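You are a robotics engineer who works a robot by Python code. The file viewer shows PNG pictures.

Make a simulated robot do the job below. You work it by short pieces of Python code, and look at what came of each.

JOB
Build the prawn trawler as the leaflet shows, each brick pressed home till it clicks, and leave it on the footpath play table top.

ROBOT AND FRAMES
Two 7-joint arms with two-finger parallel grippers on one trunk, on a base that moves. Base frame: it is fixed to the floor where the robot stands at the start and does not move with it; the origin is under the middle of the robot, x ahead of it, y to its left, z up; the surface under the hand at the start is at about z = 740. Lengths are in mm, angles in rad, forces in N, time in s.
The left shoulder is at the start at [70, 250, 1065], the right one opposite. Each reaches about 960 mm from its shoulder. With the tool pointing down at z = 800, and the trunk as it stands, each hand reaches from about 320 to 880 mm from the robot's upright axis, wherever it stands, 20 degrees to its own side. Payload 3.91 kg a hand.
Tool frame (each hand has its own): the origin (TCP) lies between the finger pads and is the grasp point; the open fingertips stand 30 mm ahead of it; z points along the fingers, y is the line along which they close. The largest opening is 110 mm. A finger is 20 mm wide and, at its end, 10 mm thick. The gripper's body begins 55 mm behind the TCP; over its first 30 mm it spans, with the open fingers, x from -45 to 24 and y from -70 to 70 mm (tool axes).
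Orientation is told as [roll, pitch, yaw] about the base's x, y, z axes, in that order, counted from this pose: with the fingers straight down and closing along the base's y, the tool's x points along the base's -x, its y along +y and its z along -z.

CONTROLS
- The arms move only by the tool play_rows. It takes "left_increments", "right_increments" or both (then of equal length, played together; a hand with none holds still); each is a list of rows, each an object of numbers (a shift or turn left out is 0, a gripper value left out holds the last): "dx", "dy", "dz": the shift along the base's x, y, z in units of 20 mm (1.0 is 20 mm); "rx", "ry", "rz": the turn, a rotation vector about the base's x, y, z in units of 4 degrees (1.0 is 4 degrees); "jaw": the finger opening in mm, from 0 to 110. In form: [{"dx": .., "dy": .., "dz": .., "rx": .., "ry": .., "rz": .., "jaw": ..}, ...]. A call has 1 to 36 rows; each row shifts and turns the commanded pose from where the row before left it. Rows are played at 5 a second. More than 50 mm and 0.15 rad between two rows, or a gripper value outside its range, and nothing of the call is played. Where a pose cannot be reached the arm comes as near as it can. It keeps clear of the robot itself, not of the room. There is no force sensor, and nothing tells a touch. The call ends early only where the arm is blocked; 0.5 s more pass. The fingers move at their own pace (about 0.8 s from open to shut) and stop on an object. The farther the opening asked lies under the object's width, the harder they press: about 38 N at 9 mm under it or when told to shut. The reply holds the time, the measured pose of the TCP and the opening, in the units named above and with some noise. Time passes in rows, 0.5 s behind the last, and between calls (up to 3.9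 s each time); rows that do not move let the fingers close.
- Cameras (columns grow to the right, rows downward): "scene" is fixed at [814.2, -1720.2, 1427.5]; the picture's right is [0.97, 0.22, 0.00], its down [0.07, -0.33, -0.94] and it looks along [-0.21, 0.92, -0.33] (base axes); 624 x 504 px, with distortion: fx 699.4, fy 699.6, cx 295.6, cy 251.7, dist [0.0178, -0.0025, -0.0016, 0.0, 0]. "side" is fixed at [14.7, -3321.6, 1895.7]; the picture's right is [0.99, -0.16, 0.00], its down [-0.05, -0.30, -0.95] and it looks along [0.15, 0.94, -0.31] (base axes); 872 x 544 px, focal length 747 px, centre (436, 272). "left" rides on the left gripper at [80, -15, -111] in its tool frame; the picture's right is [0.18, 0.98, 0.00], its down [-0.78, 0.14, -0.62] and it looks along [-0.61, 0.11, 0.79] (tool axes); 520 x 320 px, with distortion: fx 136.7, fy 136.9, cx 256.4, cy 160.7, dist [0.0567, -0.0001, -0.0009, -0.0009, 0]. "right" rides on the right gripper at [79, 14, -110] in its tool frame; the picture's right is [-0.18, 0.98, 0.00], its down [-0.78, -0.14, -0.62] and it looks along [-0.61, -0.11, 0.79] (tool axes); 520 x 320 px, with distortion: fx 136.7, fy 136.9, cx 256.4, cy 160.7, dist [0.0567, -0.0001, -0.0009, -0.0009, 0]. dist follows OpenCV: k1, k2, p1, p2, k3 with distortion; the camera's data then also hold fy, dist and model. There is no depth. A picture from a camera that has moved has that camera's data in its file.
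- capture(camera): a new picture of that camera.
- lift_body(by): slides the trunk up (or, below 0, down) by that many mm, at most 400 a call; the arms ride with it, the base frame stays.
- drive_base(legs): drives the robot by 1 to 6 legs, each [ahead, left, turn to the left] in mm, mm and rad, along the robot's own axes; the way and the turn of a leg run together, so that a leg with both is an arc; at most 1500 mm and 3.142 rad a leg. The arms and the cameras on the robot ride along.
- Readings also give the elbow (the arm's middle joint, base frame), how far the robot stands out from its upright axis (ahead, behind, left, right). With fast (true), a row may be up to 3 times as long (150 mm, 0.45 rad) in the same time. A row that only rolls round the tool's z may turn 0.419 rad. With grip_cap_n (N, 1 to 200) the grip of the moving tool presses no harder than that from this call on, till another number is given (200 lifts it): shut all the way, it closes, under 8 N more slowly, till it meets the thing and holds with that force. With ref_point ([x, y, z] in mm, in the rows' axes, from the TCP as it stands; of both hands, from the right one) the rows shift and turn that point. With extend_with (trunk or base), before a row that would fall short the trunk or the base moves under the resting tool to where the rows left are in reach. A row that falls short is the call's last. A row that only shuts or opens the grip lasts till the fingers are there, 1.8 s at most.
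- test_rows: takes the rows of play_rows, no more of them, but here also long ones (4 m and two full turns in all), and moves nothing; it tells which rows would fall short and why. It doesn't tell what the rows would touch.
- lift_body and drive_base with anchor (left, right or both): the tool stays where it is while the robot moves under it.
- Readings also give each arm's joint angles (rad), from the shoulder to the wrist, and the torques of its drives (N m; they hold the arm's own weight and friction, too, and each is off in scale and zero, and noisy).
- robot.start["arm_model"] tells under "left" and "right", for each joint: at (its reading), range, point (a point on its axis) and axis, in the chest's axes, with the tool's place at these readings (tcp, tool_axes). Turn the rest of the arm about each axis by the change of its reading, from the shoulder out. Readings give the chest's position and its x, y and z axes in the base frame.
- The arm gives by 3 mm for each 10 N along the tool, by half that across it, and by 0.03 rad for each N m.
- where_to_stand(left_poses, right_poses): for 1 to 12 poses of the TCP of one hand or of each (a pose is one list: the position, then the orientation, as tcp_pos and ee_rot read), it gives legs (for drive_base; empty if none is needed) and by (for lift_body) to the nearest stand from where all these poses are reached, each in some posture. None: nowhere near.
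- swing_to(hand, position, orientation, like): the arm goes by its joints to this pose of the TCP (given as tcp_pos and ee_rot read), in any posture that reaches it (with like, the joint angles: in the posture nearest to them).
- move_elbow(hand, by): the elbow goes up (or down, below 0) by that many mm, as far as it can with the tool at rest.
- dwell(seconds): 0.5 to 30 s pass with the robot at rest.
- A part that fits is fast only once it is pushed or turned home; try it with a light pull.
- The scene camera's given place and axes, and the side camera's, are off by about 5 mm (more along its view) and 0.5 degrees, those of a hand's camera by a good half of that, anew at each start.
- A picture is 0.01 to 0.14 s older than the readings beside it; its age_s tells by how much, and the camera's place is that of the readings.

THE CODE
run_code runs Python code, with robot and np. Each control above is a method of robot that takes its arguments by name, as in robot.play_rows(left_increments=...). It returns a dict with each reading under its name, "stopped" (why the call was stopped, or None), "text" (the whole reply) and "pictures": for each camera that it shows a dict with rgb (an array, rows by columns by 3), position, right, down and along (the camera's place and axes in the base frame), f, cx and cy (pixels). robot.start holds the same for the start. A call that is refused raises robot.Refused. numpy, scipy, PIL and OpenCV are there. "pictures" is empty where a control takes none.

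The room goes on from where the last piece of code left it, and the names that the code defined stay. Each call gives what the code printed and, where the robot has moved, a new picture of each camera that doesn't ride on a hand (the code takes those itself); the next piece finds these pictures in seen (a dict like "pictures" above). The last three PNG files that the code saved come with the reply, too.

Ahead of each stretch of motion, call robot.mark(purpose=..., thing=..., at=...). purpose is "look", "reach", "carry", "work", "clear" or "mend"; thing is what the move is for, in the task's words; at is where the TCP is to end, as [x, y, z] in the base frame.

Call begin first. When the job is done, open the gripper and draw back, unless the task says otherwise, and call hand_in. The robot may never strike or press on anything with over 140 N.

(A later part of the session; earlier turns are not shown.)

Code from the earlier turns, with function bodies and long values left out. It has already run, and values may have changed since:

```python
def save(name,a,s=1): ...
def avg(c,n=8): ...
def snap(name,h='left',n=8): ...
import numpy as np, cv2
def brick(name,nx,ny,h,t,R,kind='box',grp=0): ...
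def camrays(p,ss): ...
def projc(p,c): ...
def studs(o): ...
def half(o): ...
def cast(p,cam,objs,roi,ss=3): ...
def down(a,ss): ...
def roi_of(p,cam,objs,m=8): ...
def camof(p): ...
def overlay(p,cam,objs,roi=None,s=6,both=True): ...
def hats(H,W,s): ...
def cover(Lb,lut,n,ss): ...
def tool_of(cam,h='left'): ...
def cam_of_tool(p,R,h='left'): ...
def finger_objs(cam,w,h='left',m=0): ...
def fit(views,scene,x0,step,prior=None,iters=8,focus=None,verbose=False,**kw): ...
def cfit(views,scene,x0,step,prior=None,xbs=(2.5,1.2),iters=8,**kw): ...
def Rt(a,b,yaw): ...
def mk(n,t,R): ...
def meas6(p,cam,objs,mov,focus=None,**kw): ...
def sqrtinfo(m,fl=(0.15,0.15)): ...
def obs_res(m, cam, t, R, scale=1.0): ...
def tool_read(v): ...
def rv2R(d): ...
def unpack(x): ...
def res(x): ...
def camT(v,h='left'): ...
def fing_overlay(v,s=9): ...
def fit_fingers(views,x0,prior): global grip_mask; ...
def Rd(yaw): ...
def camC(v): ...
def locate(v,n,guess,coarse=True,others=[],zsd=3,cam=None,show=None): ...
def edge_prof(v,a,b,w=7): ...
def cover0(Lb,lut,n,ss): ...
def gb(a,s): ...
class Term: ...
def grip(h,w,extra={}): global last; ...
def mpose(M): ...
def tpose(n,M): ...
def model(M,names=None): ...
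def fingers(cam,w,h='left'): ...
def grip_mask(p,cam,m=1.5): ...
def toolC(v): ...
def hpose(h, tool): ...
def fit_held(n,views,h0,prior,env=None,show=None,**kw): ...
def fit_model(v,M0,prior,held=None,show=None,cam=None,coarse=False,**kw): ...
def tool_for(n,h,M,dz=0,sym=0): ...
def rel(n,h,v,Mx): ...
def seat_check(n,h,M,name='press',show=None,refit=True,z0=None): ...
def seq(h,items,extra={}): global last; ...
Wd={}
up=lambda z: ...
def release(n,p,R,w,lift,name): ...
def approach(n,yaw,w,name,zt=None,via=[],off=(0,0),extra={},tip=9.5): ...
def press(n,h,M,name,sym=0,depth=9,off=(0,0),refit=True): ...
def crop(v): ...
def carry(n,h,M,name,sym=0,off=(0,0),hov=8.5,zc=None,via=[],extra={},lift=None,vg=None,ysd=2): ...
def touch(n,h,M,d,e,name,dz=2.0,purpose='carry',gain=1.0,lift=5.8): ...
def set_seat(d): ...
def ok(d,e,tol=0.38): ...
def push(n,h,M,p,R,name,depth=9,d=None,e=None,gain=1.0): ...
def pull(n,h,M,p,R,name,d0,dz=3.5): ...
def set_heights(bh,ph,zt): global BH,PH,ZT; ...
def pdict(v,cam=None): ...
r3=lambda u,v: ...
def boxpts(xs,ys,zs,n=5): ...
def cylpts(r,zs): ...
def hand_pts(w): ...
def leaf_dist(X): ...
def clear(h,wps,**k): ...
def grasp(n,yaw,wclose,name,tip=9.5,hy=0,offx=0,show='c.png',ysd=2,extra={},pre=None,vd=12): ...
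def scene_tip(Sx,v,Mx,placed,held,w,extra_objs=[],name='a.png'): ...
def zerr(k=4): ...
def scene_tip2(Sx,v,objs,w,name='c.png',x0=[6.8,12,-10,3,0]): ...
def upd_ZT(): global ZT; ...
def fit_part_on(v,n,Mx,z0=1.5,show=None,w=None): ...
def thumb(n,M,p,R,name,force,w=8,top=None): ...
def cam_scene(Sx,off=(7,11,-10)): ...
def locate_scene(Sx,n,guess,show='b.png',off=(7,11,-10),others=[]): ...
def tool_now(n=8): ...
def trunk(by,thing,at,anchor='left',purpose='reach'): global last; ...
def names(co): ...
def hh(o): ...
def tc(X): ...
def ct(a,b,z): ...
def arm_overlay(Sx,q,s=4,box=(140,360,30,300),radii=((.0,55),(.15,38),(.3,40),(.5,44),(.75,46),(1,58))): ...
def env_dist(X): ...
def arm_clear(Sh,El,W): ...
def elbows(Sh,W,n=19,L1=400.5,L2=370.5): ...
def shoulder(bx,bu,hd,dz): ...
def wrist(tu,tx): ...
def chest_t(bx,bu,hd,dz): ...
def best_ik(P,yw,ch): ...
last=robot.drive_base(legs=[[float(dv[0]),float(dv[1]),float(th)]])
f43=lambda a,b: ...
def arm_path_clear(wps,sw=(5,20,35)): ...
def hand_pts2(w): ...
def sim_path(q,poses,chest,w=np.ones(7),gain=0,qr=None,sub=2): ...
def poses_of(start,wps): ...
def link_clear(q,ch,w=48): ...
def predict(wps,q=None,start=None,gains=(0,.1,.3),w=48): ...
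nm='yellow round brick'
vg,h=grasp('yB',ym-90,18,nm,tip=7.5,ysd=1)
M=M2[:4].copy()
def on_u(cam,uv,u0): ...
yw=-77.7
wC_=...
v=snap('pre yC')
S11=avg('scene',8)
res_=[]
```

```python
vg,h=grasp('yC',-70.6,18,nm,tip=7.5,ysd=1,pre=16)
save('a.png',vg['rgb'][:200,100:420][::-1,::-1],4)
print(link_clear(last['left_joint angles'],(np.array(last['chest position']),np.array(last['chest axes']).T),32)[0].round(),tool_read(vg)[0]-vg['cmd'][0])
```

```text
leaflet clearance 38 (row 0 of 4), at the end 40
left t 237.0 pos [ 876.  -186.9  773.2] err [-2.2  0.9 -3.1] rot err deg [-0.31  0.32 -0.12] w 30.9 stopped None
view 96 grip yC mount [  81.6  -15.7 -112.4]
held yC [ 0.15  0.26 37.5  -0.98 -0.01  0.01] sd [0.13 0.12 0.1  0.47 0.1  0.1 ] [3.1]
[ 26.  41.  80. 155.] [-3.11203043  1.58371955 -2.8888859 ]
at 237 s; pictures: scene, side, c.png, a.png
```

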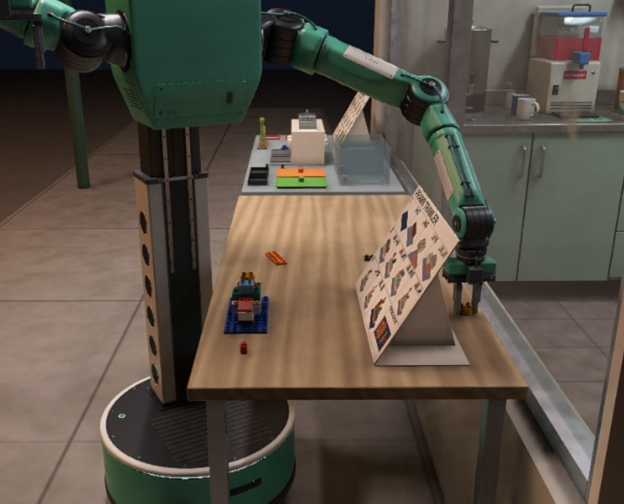

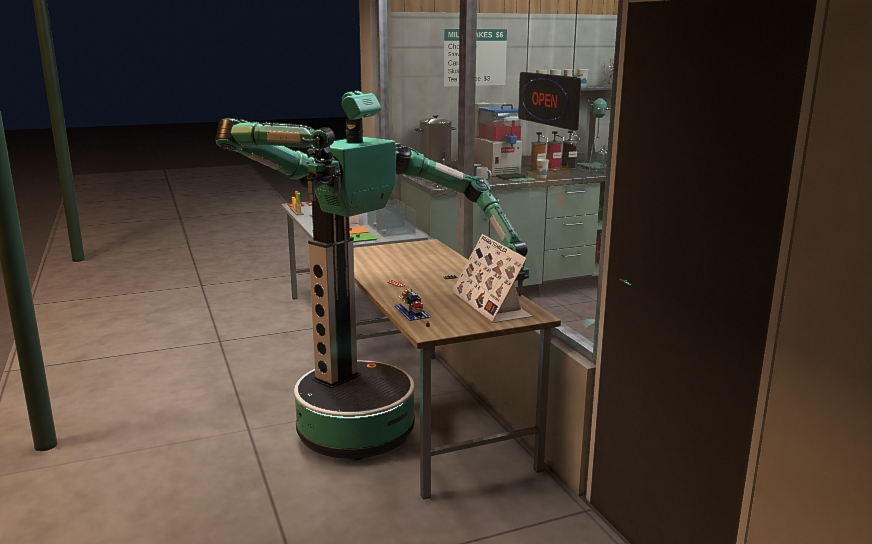

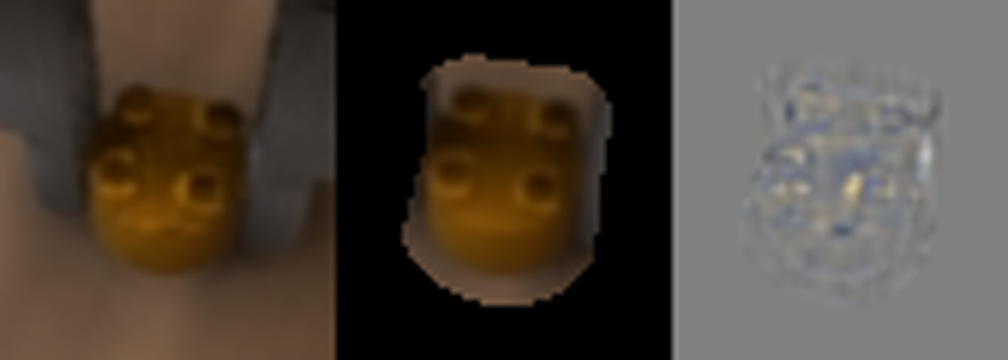

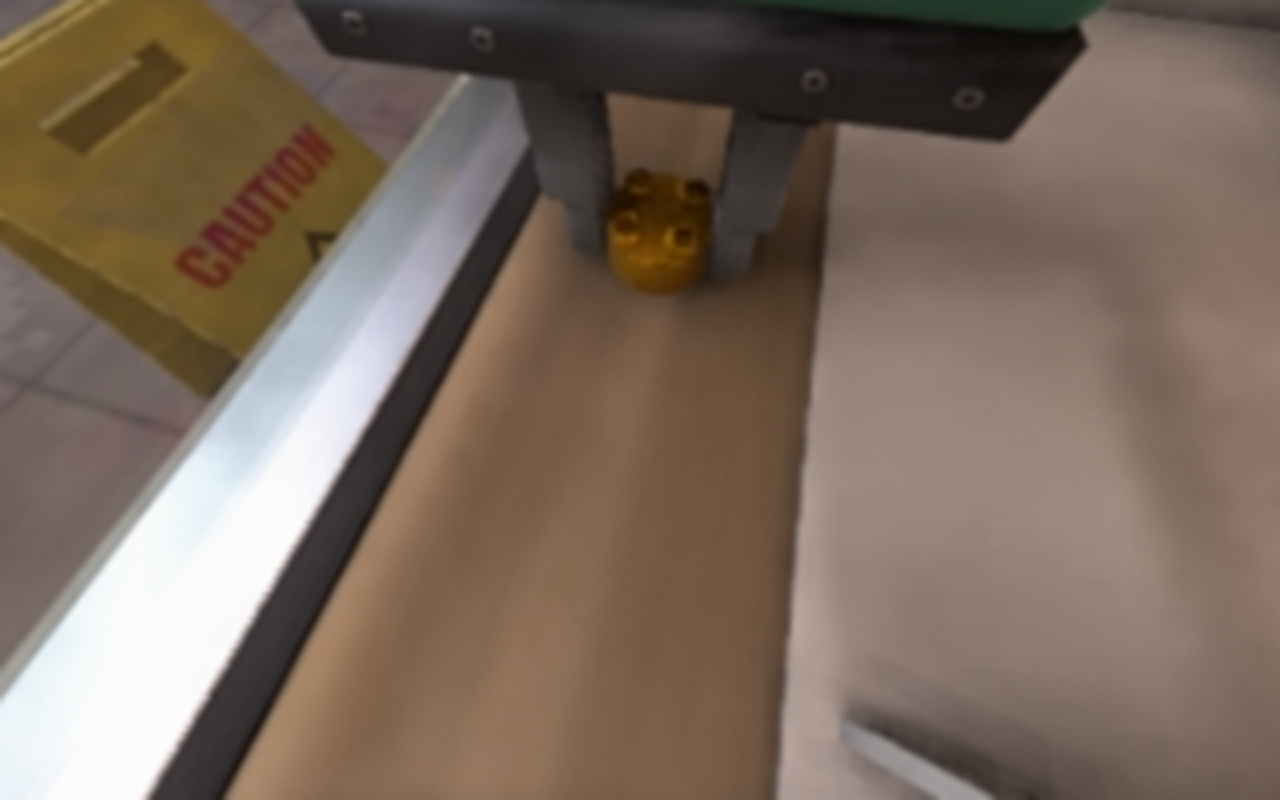

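```python
h[1]=0.2;h[3]=-0.5
via=[(ct(250,165,806),Rd(-72),None,22),(ct(253,20,815),Rd(-76),None,36),(ct(235,-55,822),Rd(-76),None,38),(ct(170,-110,836),Rd(-76),None,42),(ct(20,-105,862),Rd(-76),None,42),(ct(-90,-50,878),Rd(-76),None,42)]
predict(via+[(np.array([377,-277,892.]),Rd(-76),None,42)],w=32)
vh,M2,h,d,e=carry('yC',h,M,nm,vg=vg,ysd=.5,zc=892,lift=0,via=via)
```

```text
gain 0 min hand/fore/elbow/upper [33. 43. 67. 72.] rows [ 0  6 22 22] of 24 end [264. 155.  71.  76.] elbow [  71.   -3. 1119.] q [ 0.96  0.37 -1.72  2.    0.9  -1.5   1.21] margin 0.16
gain 0.1 min hand/fore/elbow/upper [33. 43. 61. 66.] rows [ 0  6 22 22] of 24 end [264. 154.  66.  71.] elbow [  69.   -9. 1111.] q [ 0.94  0.37 -1.69  2.    0.89 -1.52  1.2 ] margin 0.16
gain 0.3 min hand/fore/elbow/upper [33. 43. 70. 75.] rows [ 0  6 22 22] of 24 end [264. 157.  76.  81.] elbow [  72.    3. 1126.] q [ 0.99  0.37 -1.75  2.    0.91 -1.48  1.23] margin 0.16
leaflet clearance 44 (row 6 of 26), at the end 262
left t 242.6 pos [ 374.5 -276.2  873.1] err [-3.1  0.7 -2.6] rot err deg [-0.13  0.17 -0.02] w 30.9 stopped None
view 97 hover yC mount [  81.   -16.  -111.3]
model [ 385.88 -308.16  739.53  -76.25   -0.05   -0.24] sd [0.06 0.06 0.12 0.04 0.06 0.06] 3.5
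held yC [ 0.07  0.5  37.54 -1.03  0.02  0.02] sd [0.1  0.08 0.1  0.3  0.1  0.1 ] [3.0, 3.4]
  part off its seat (i,j,up) [-0.22  0.22  8.31] deg [-0.22  0.13 -0.69]
at 243 s; pictures: scene, side, a.png, b.png, c.png
```

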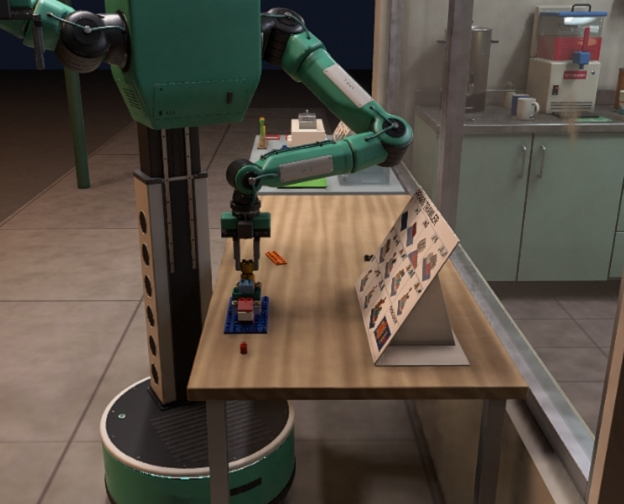

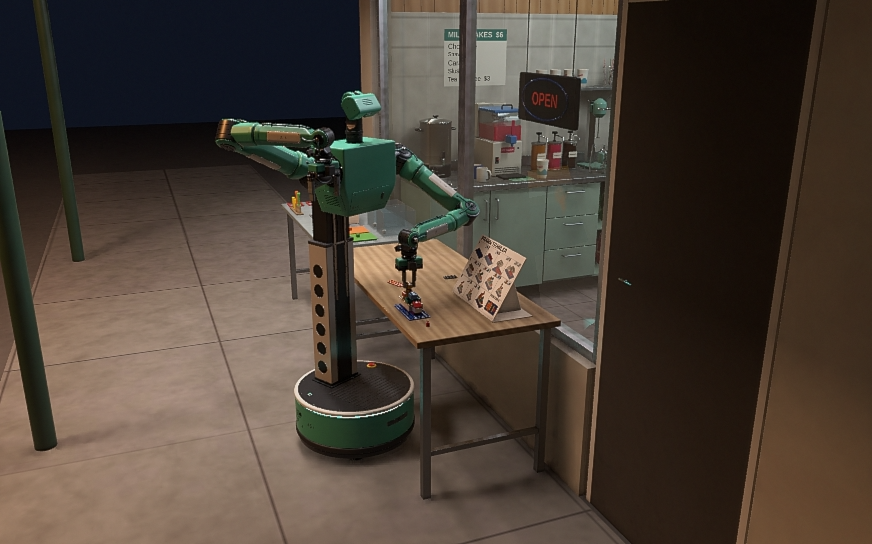

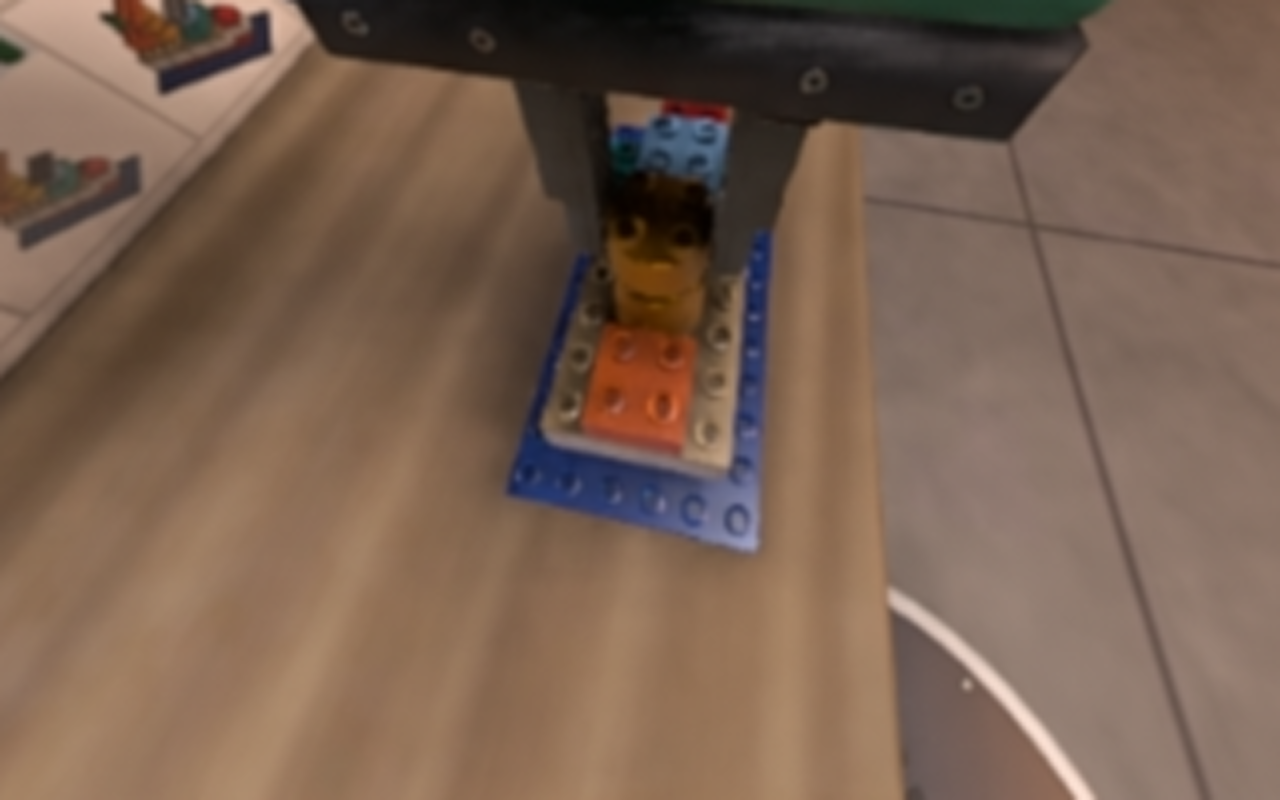

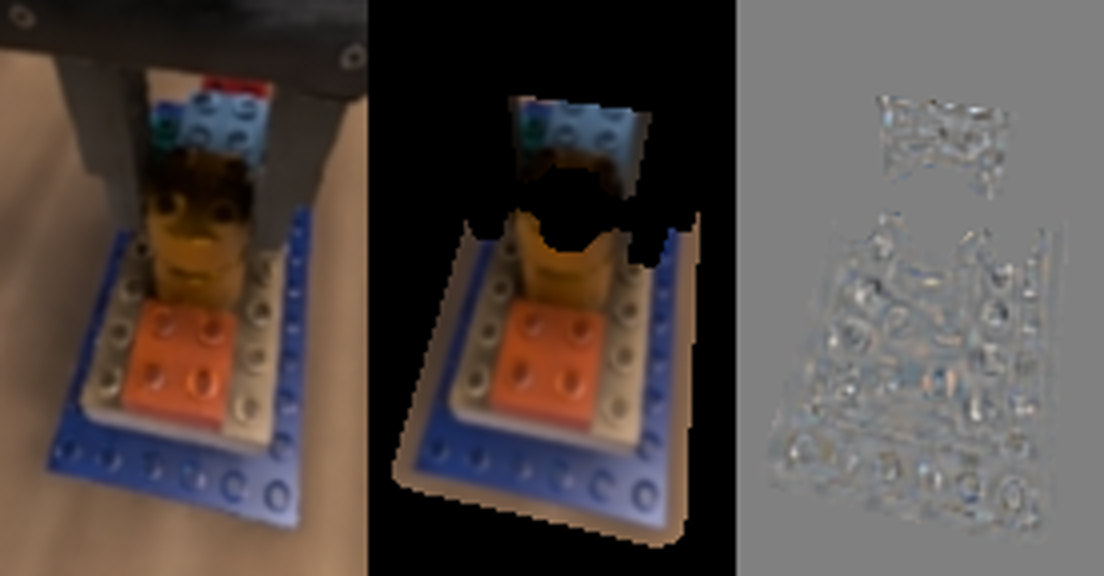

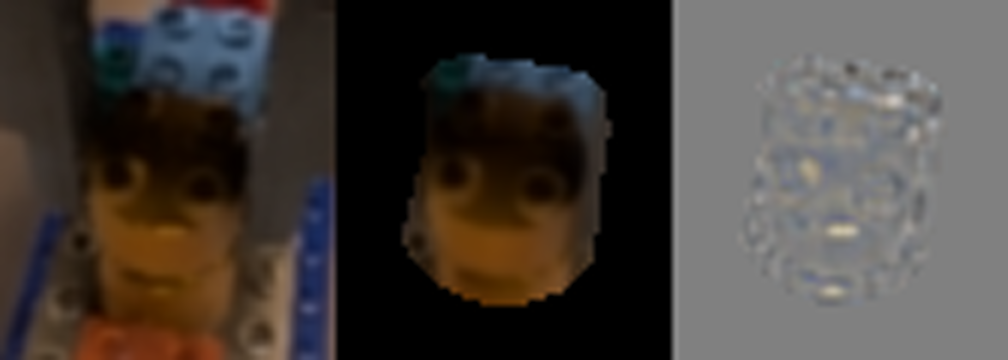

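```python
h[1]=0.25; h[3]=-0.7; d,e=rel('yC',h,vh,M2)
M=M2[:4].copy(); set_seat(d); d[1]-=0.15
p,R,Mx,d,e=touch('yC',h,M,d,e,nm,dz=1.3,lift=5.8)
print(ok(d,e,0.4))
if ok(d,e,0.4) and d[2]<3.6:
    p,R,Mx,d,e=push('yC',h,M,p,R,nm,7)
```

```text
part off its seat (i,j,up) [-0.22 -0.03  8.31] deg [-0.22  0.13 -0.37]
seat z 867.41
left t 243.6 pos [ 373.8 -276.7  866.9] err [-3.9  0.4 -1.8] rot err deg [-0.13  0.16 -0.38] w 30.9 stopped None
view 98 touch yC mount [  80.9  -14.3 -109.4]
model [ 385.42 -308.29  738.64  -76.      0.08   -0.11] sd [0.07 0.06 0.12 0.04 0.06 0.06] 3.3
  part off its seat (i,j,up) [-0.32  0.46  2.11] deg [-0.11 -0.02 -0.25]
False
at 244 s; pictures: scene, side, a.png
```

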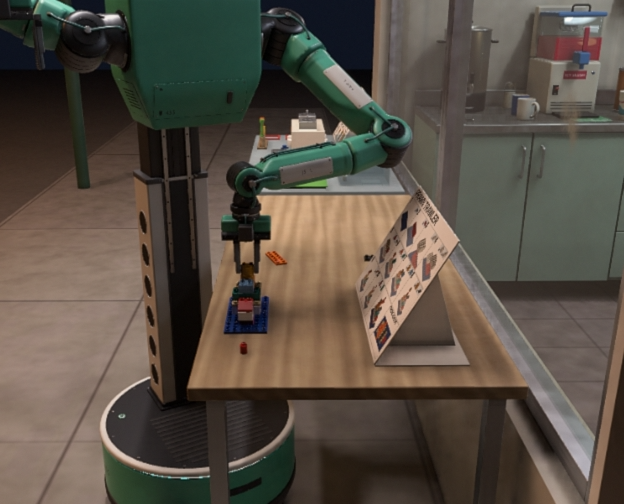

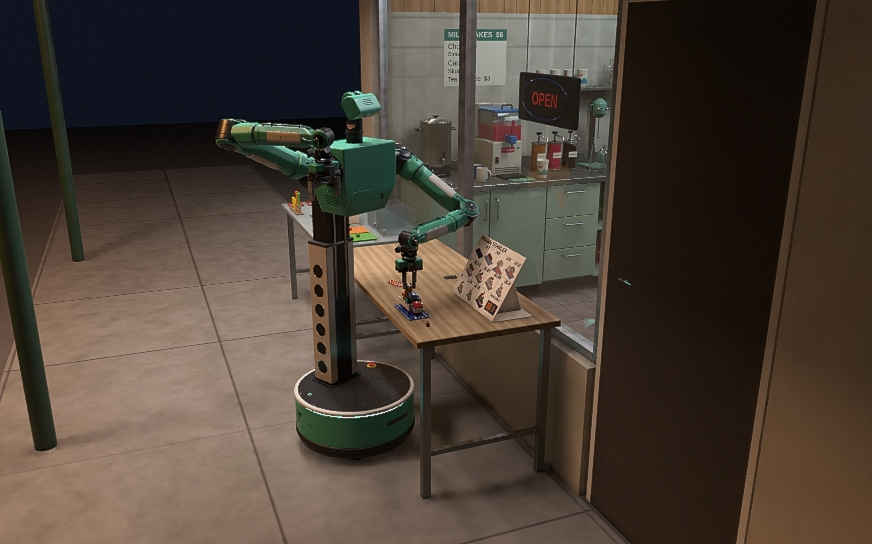

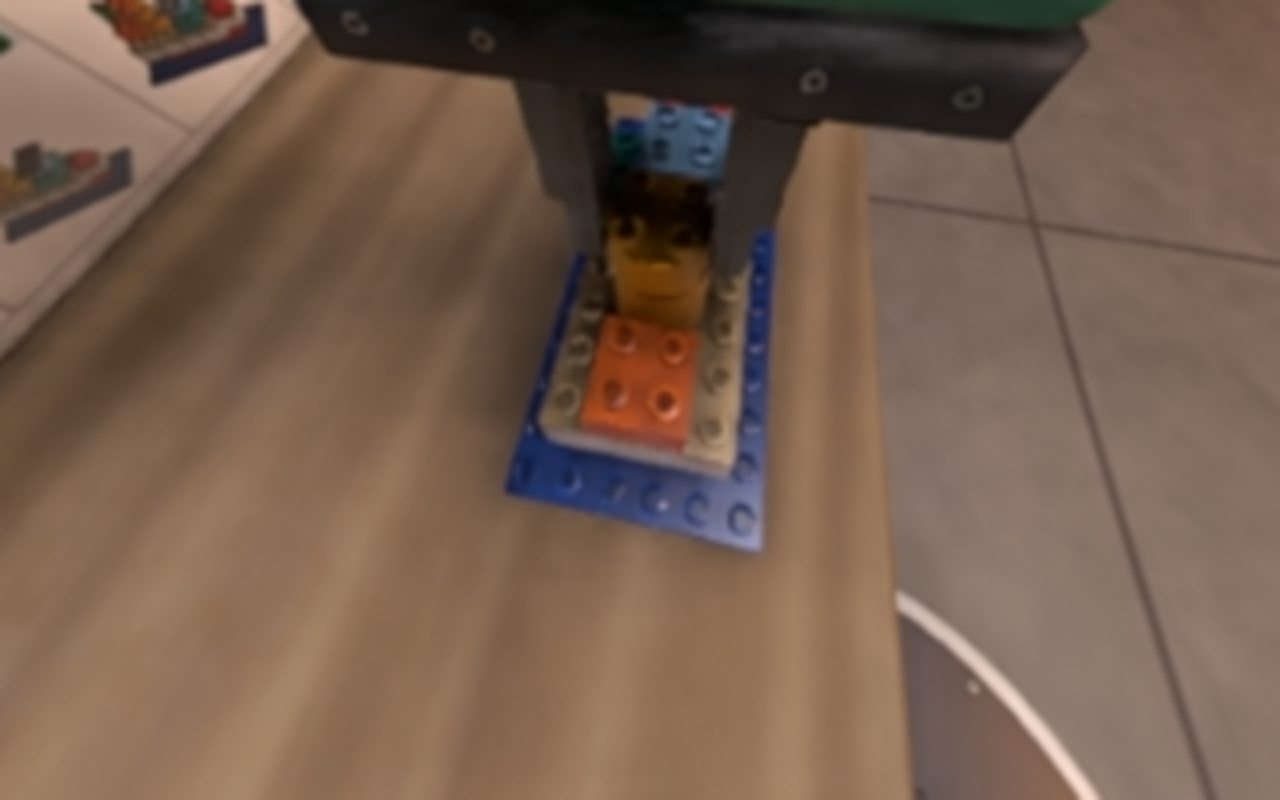

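```python
p,R,Mx,d,e=push('yC',h,M,p,R,nm,7.5)
```

```text
left t 244.6 pos [ 375.3 -277.1  861.1] err [-2.4 -0.   1.2] rot err deg [-0.2   0.21  0.07] w 30.9 stopped None
view 99 press yC mount [  79.3  -14.9 -112.6]
model [ 385.54 -307.02  734.18  -76.65    0.01   -0.23] sd [0.06 0.06 0.13 0.04 0.06 0.05] 3.3
  part off its seat (i,j,up) [ 1.04 -0.17 -2.18] deg [-0.21  0.07  0.4 ]
  force about 18 N [13.51, 1.53, 6.73, 2.32, 0.4, 0.0, 0.08]
at 245 s; pictures: scene, side, a.png
```

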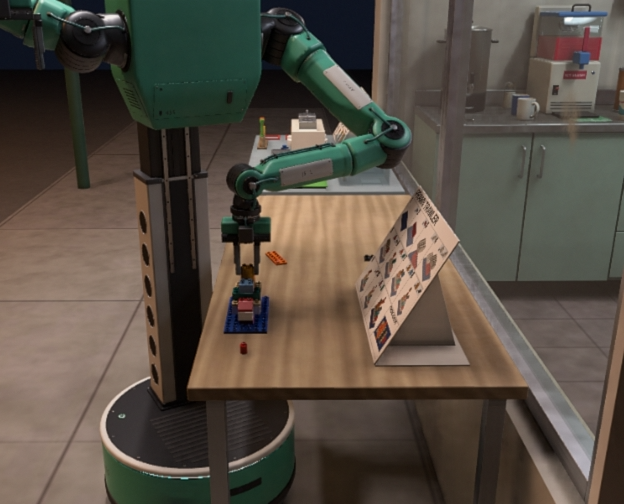

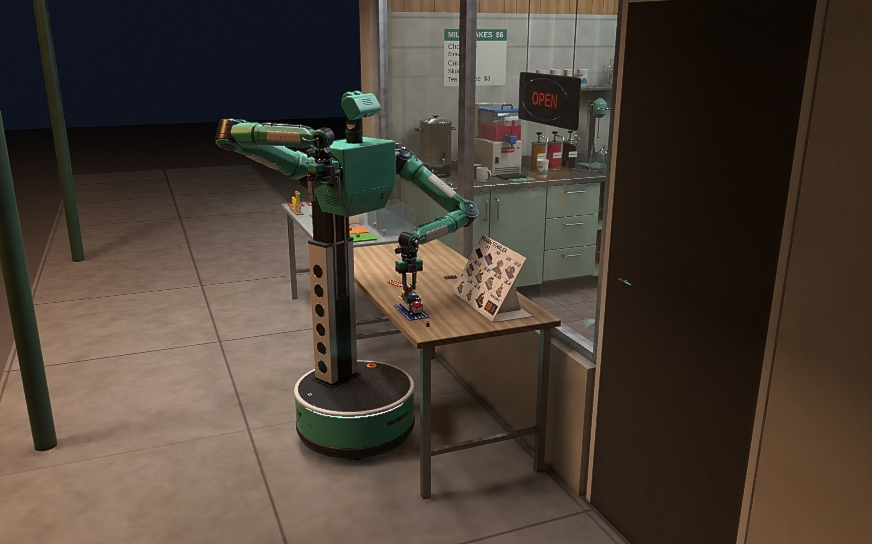

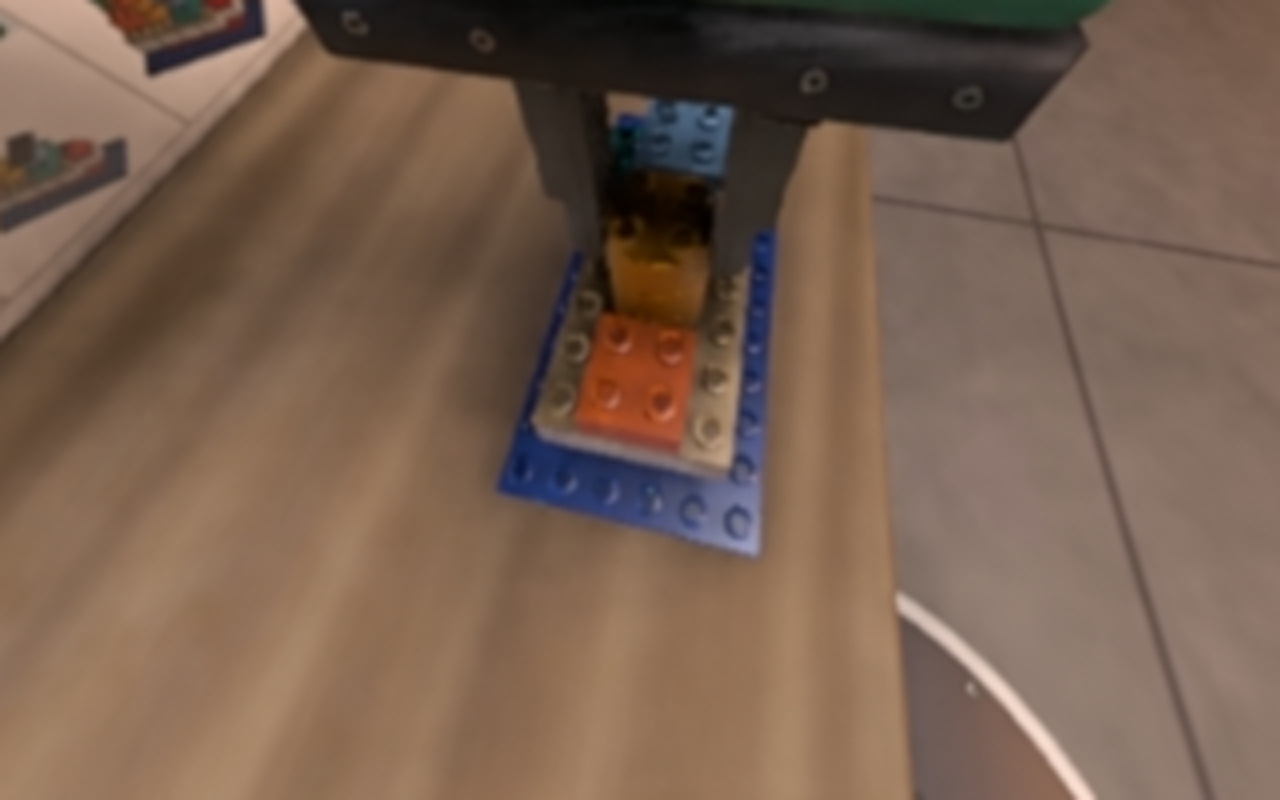

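```python
M[:2]=Mx[:2];M[3]=Mx[3]
good,pz=pull('yC',h,M,p,R,nm,d,dz=3)
```

```text
left t 245.4 pos [ 373.9 -274.7  864.7] err [-3.8  2.4 -3.5] rot err deg [ 0.11  0.4  -0.04] w 30.9 stopped None
view 100 pull yC mount [  78.5  -15.6 -112.5]
model [ 385.16 -306.64  742.74  -77.01    0.23   -0.21] sd [0.06 0.06 0.12 0.04 0.06 0.05] 3.2
  part off its seat (i,j,up) [ 1.15 -0.04 -2.53] deg [-0.24 -0.15  0.76]
  model lifted by 3.2 HOLDS
at 245 s; pictures: scene, side, b.png
```

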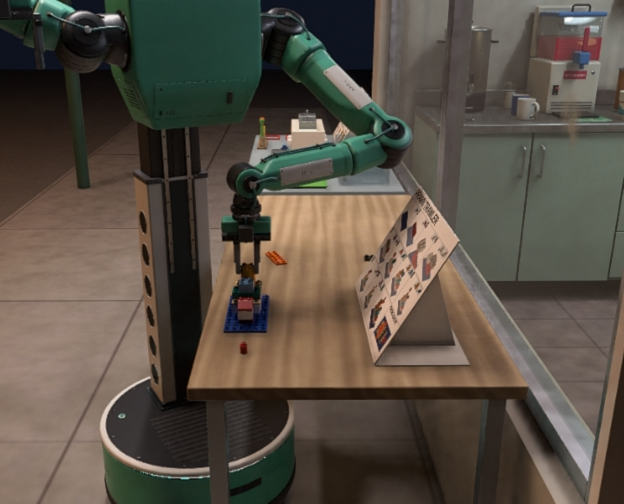

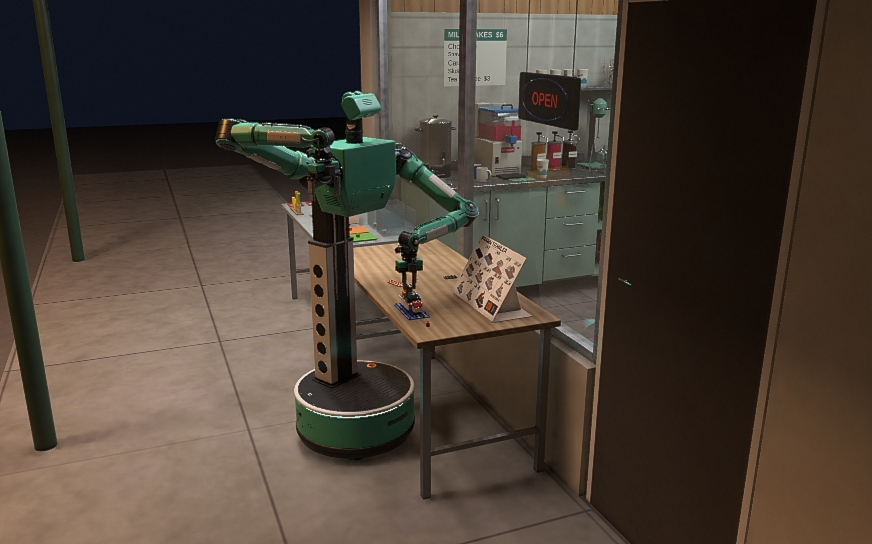

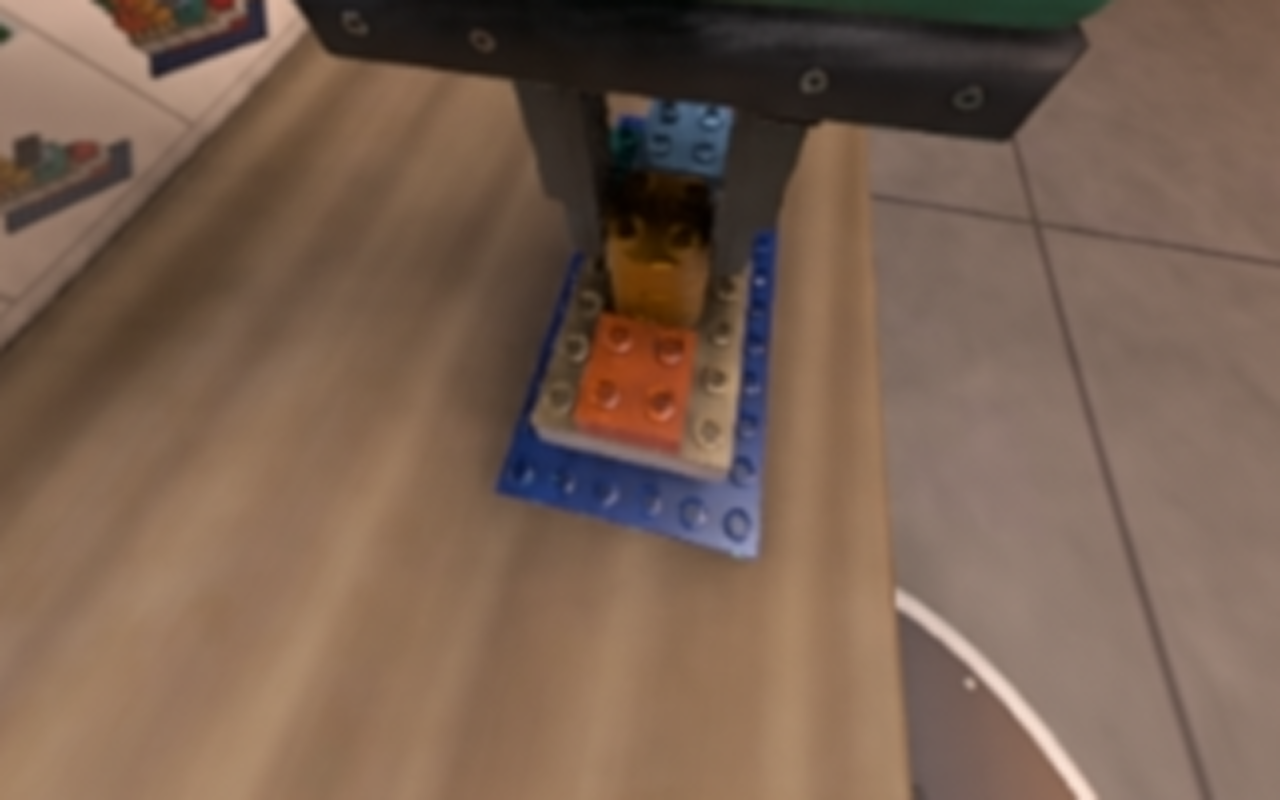

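```python
release('yC',pz,R,48,30,nm)
nm='black 2x4 plate'
Wd['blk']=np.array([632.5,132,739,10.8])
via=[(ct(-130,10,872),Rd(-78),80,42)]
predict(via+[(np.array([620,110,815.]),Rd(-79.2),80,42),(np.array([632.5,132,794.]),Rd(-79.2),80,25),(np.array([632.5,132,773.]),Rd(-79.2),80,25)],w=80,gains=(.1,))
v=approach('blk',-79.2,80,nm,zt=812,via=via,tip=4.2)
print(tool_read(v)[0]-v['cmd'][0])
```

```text
left t 246.9 pos [ 375.7 -275.6  893.3] err [-2.   1.5 -1.9] rot err deg [ 0.11  0.4  -0.04] w 47.5 stopped None
gain 0.1 min hand/fore/elbow/upper [ 66. 108.  69.  74.] rows [7 3 0 0] of 15 end [148. 144. 141. 146.] elbow [ 179. -358. 1277.] q [ 0.76  1.42 -2.02  1.96  0.61 -0.59  0.58] margin 0.23
leaflet clearance 65 (row 7 of 14), at the end 142
left t 250.9 pos [629.9 133.8 790.4] err [-2.6  1.8 -2.8] rot err deg [ 0.09  0.35 -0.35] w 79.5 stopped None
view 101 pre blk mount [  79.5  -14.5 -111.3]
blk [631.35 130.58 736.62  10.72] sd [0.06 0.08 0.14 0.11] rms 2.5
[-2.74685876  1.6695329  -3.13098407]
at 251 s; pictures: scene, side, b.png, a.png
```

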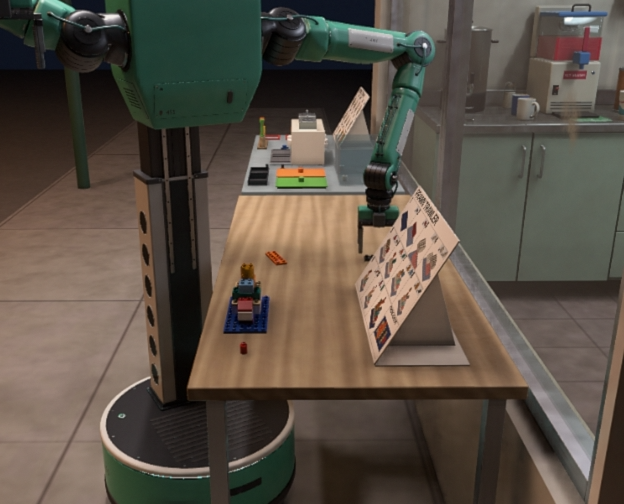

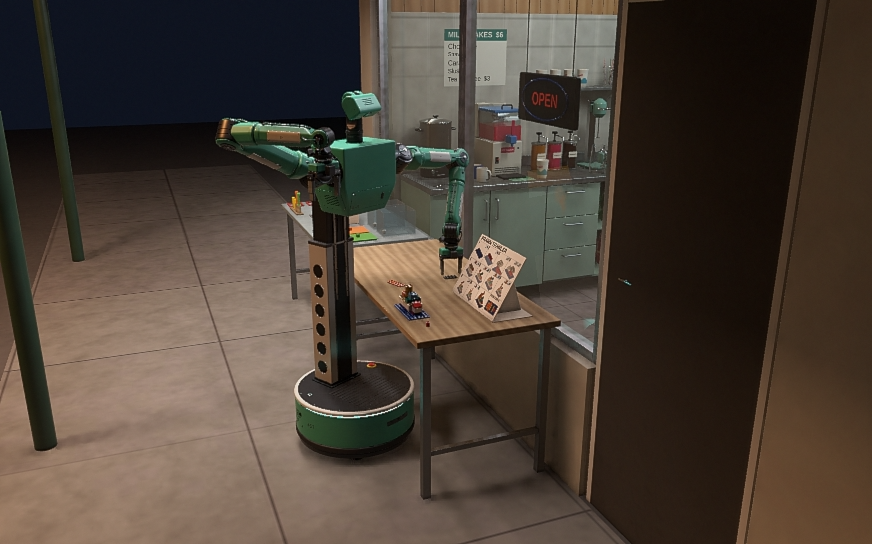

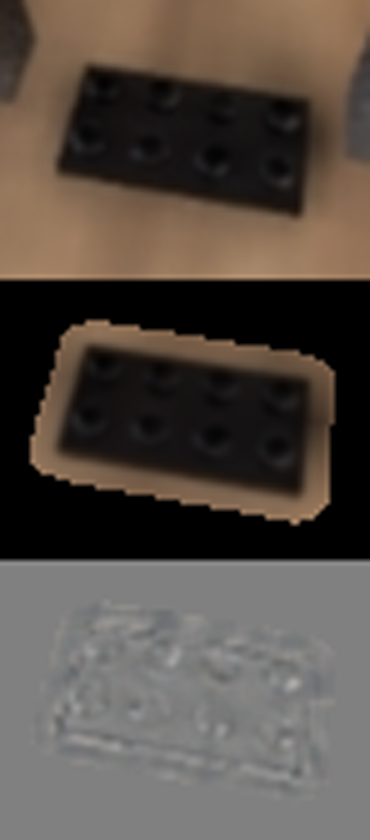

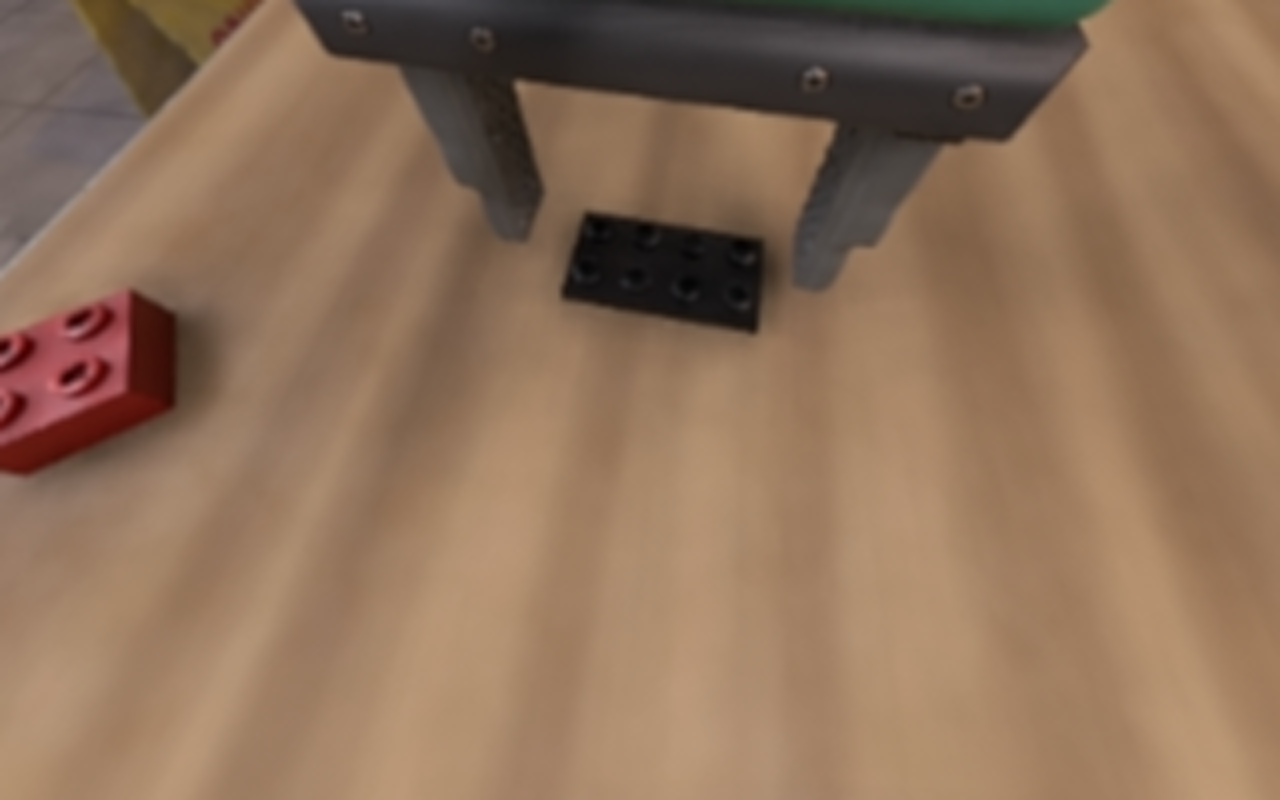

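```python
ZT=739.1
vg,h=grasp('blk',Wd['blk'][3]-90,50,nm,tip=4.0,hy=90,pre=10,vd=5)
save('a.png',vg['rgb'][:200,100:420][::-1,::-1],4)
print(tool_read(vg)[0]-vg['cmd'][0])
h2=fit_held('blk',[vg],h,[3,1,2,1,.1,.1])
```

```text
leaflet clearance 140 (row 3 of 4), at the end 140
left t 252.6 pos [629.1 132.8 770.5] err [-1.7  1.4 -2.6] rot err deg [-0.24  0.23 -0.21] w 62.8 stopped None
view 102 grip blk mount [  79.9  -16.1 -111.2]
held blk [ 0.07  0.34 34.12 89.72  0.19  0.06] sd [0.07 0.06 0.08 0.12 0.1  0.1 ] [2.5]
[-2.73829525  1.23977762 -2.96237202]
held blk [-0.91  0.47 35.67 89.79  0.3   0.14] sd [0.09 0.06 0.14 0.11 0.1  0.1 ] [2.5]
at 253 s; pictures: scene, side, c.png, a.png
```

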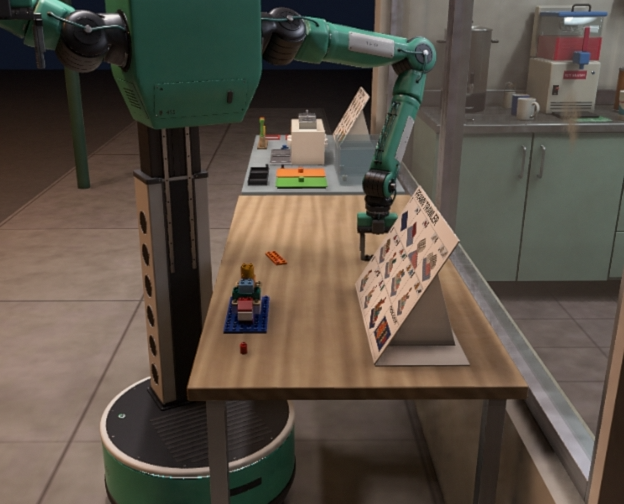

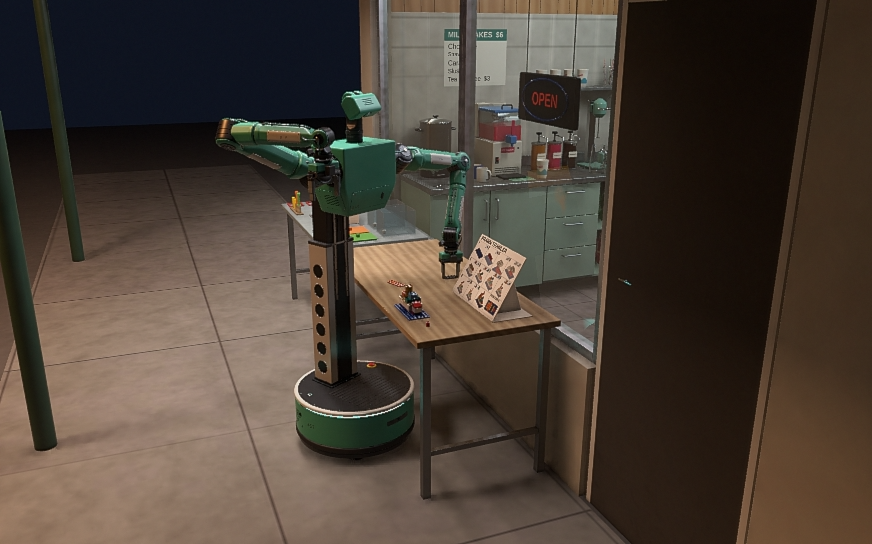

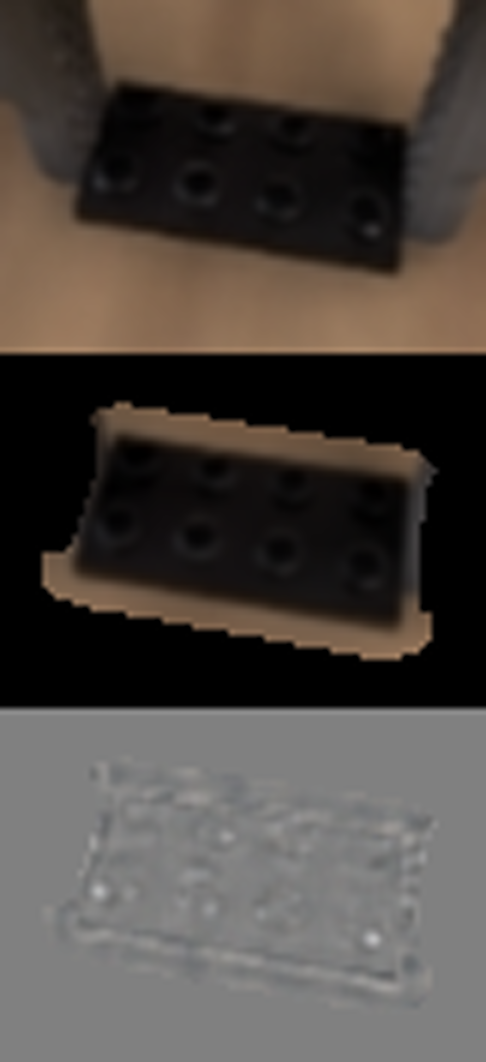

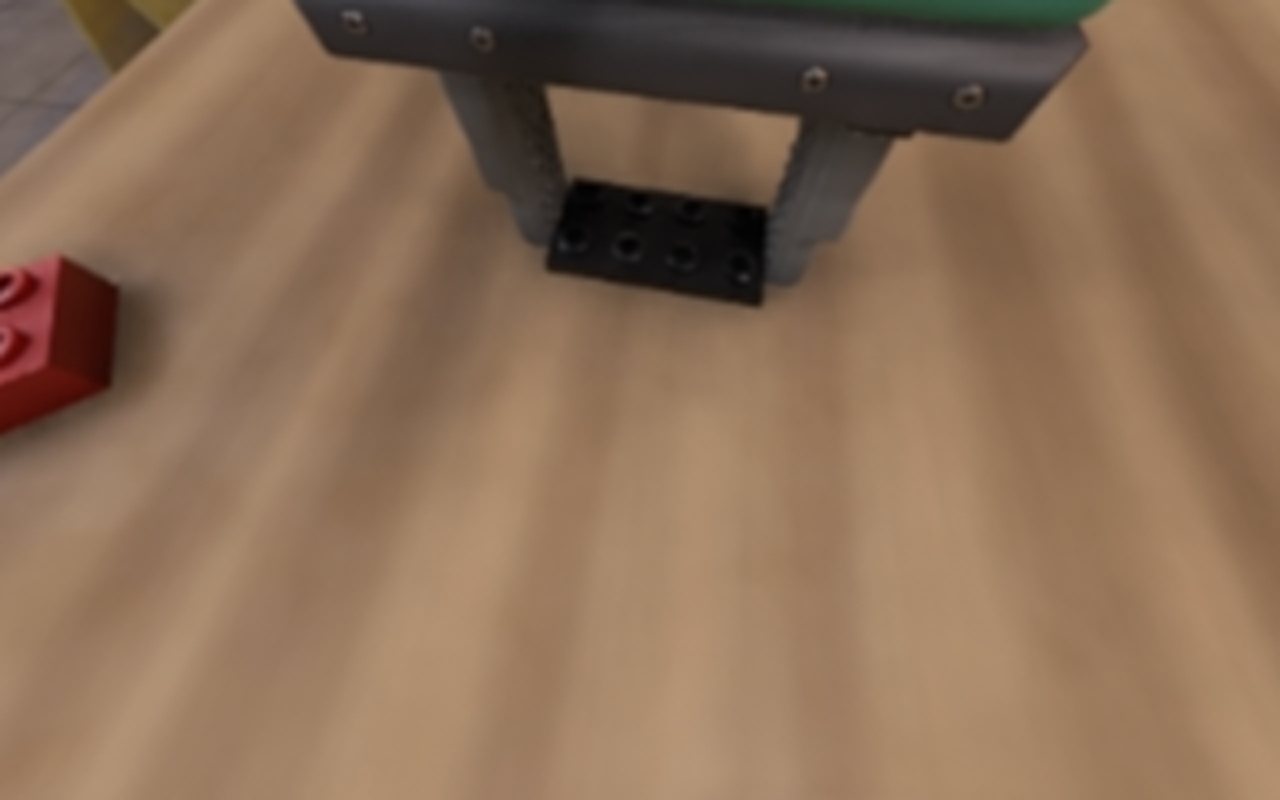

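```python
h[1]=0.18;h[3]=90;h[4:]=0
via=[(ct(-125,5,862),Rd(-78),None,42),(ct(-205,135,896),Rd(-77),None,42)]
vh,M2,h,d,e=carry('blk',h,M,nm,vg=vg,ysd=.15,zc=892,lift=22,via=via)
```

```text
leaflet clearance 70 (row 5 of 17), at the end 247
left t 257.0 pos [ 384.9 -321.1  869.6] err [-3.7  1.2 -3. ] rot err deg [-0.31  0.49 -0.36] w 62.8 stopped None
view 103 hover blk mount [  80.5  -14.8 -113.2]
model [ 386.19 -305.89  738.6   -76.71    0.3    -0.51] sd [0.04 0.03 0.08 0.02 0.03 0.03] 3.4
held blk [ 0.    0.28 34.39 89.74  0.23  0.06] sd [0.05 0.05 0.08 0.08 0.09 0.09] [2.5, 2.3]
  part off its seat (i,j,up) [ 0.25 -0.18  9.23] deg [-0.5   0.05 -0.56]
at 257 s; pictures: scene, side, a.png, b.png, c.png
```

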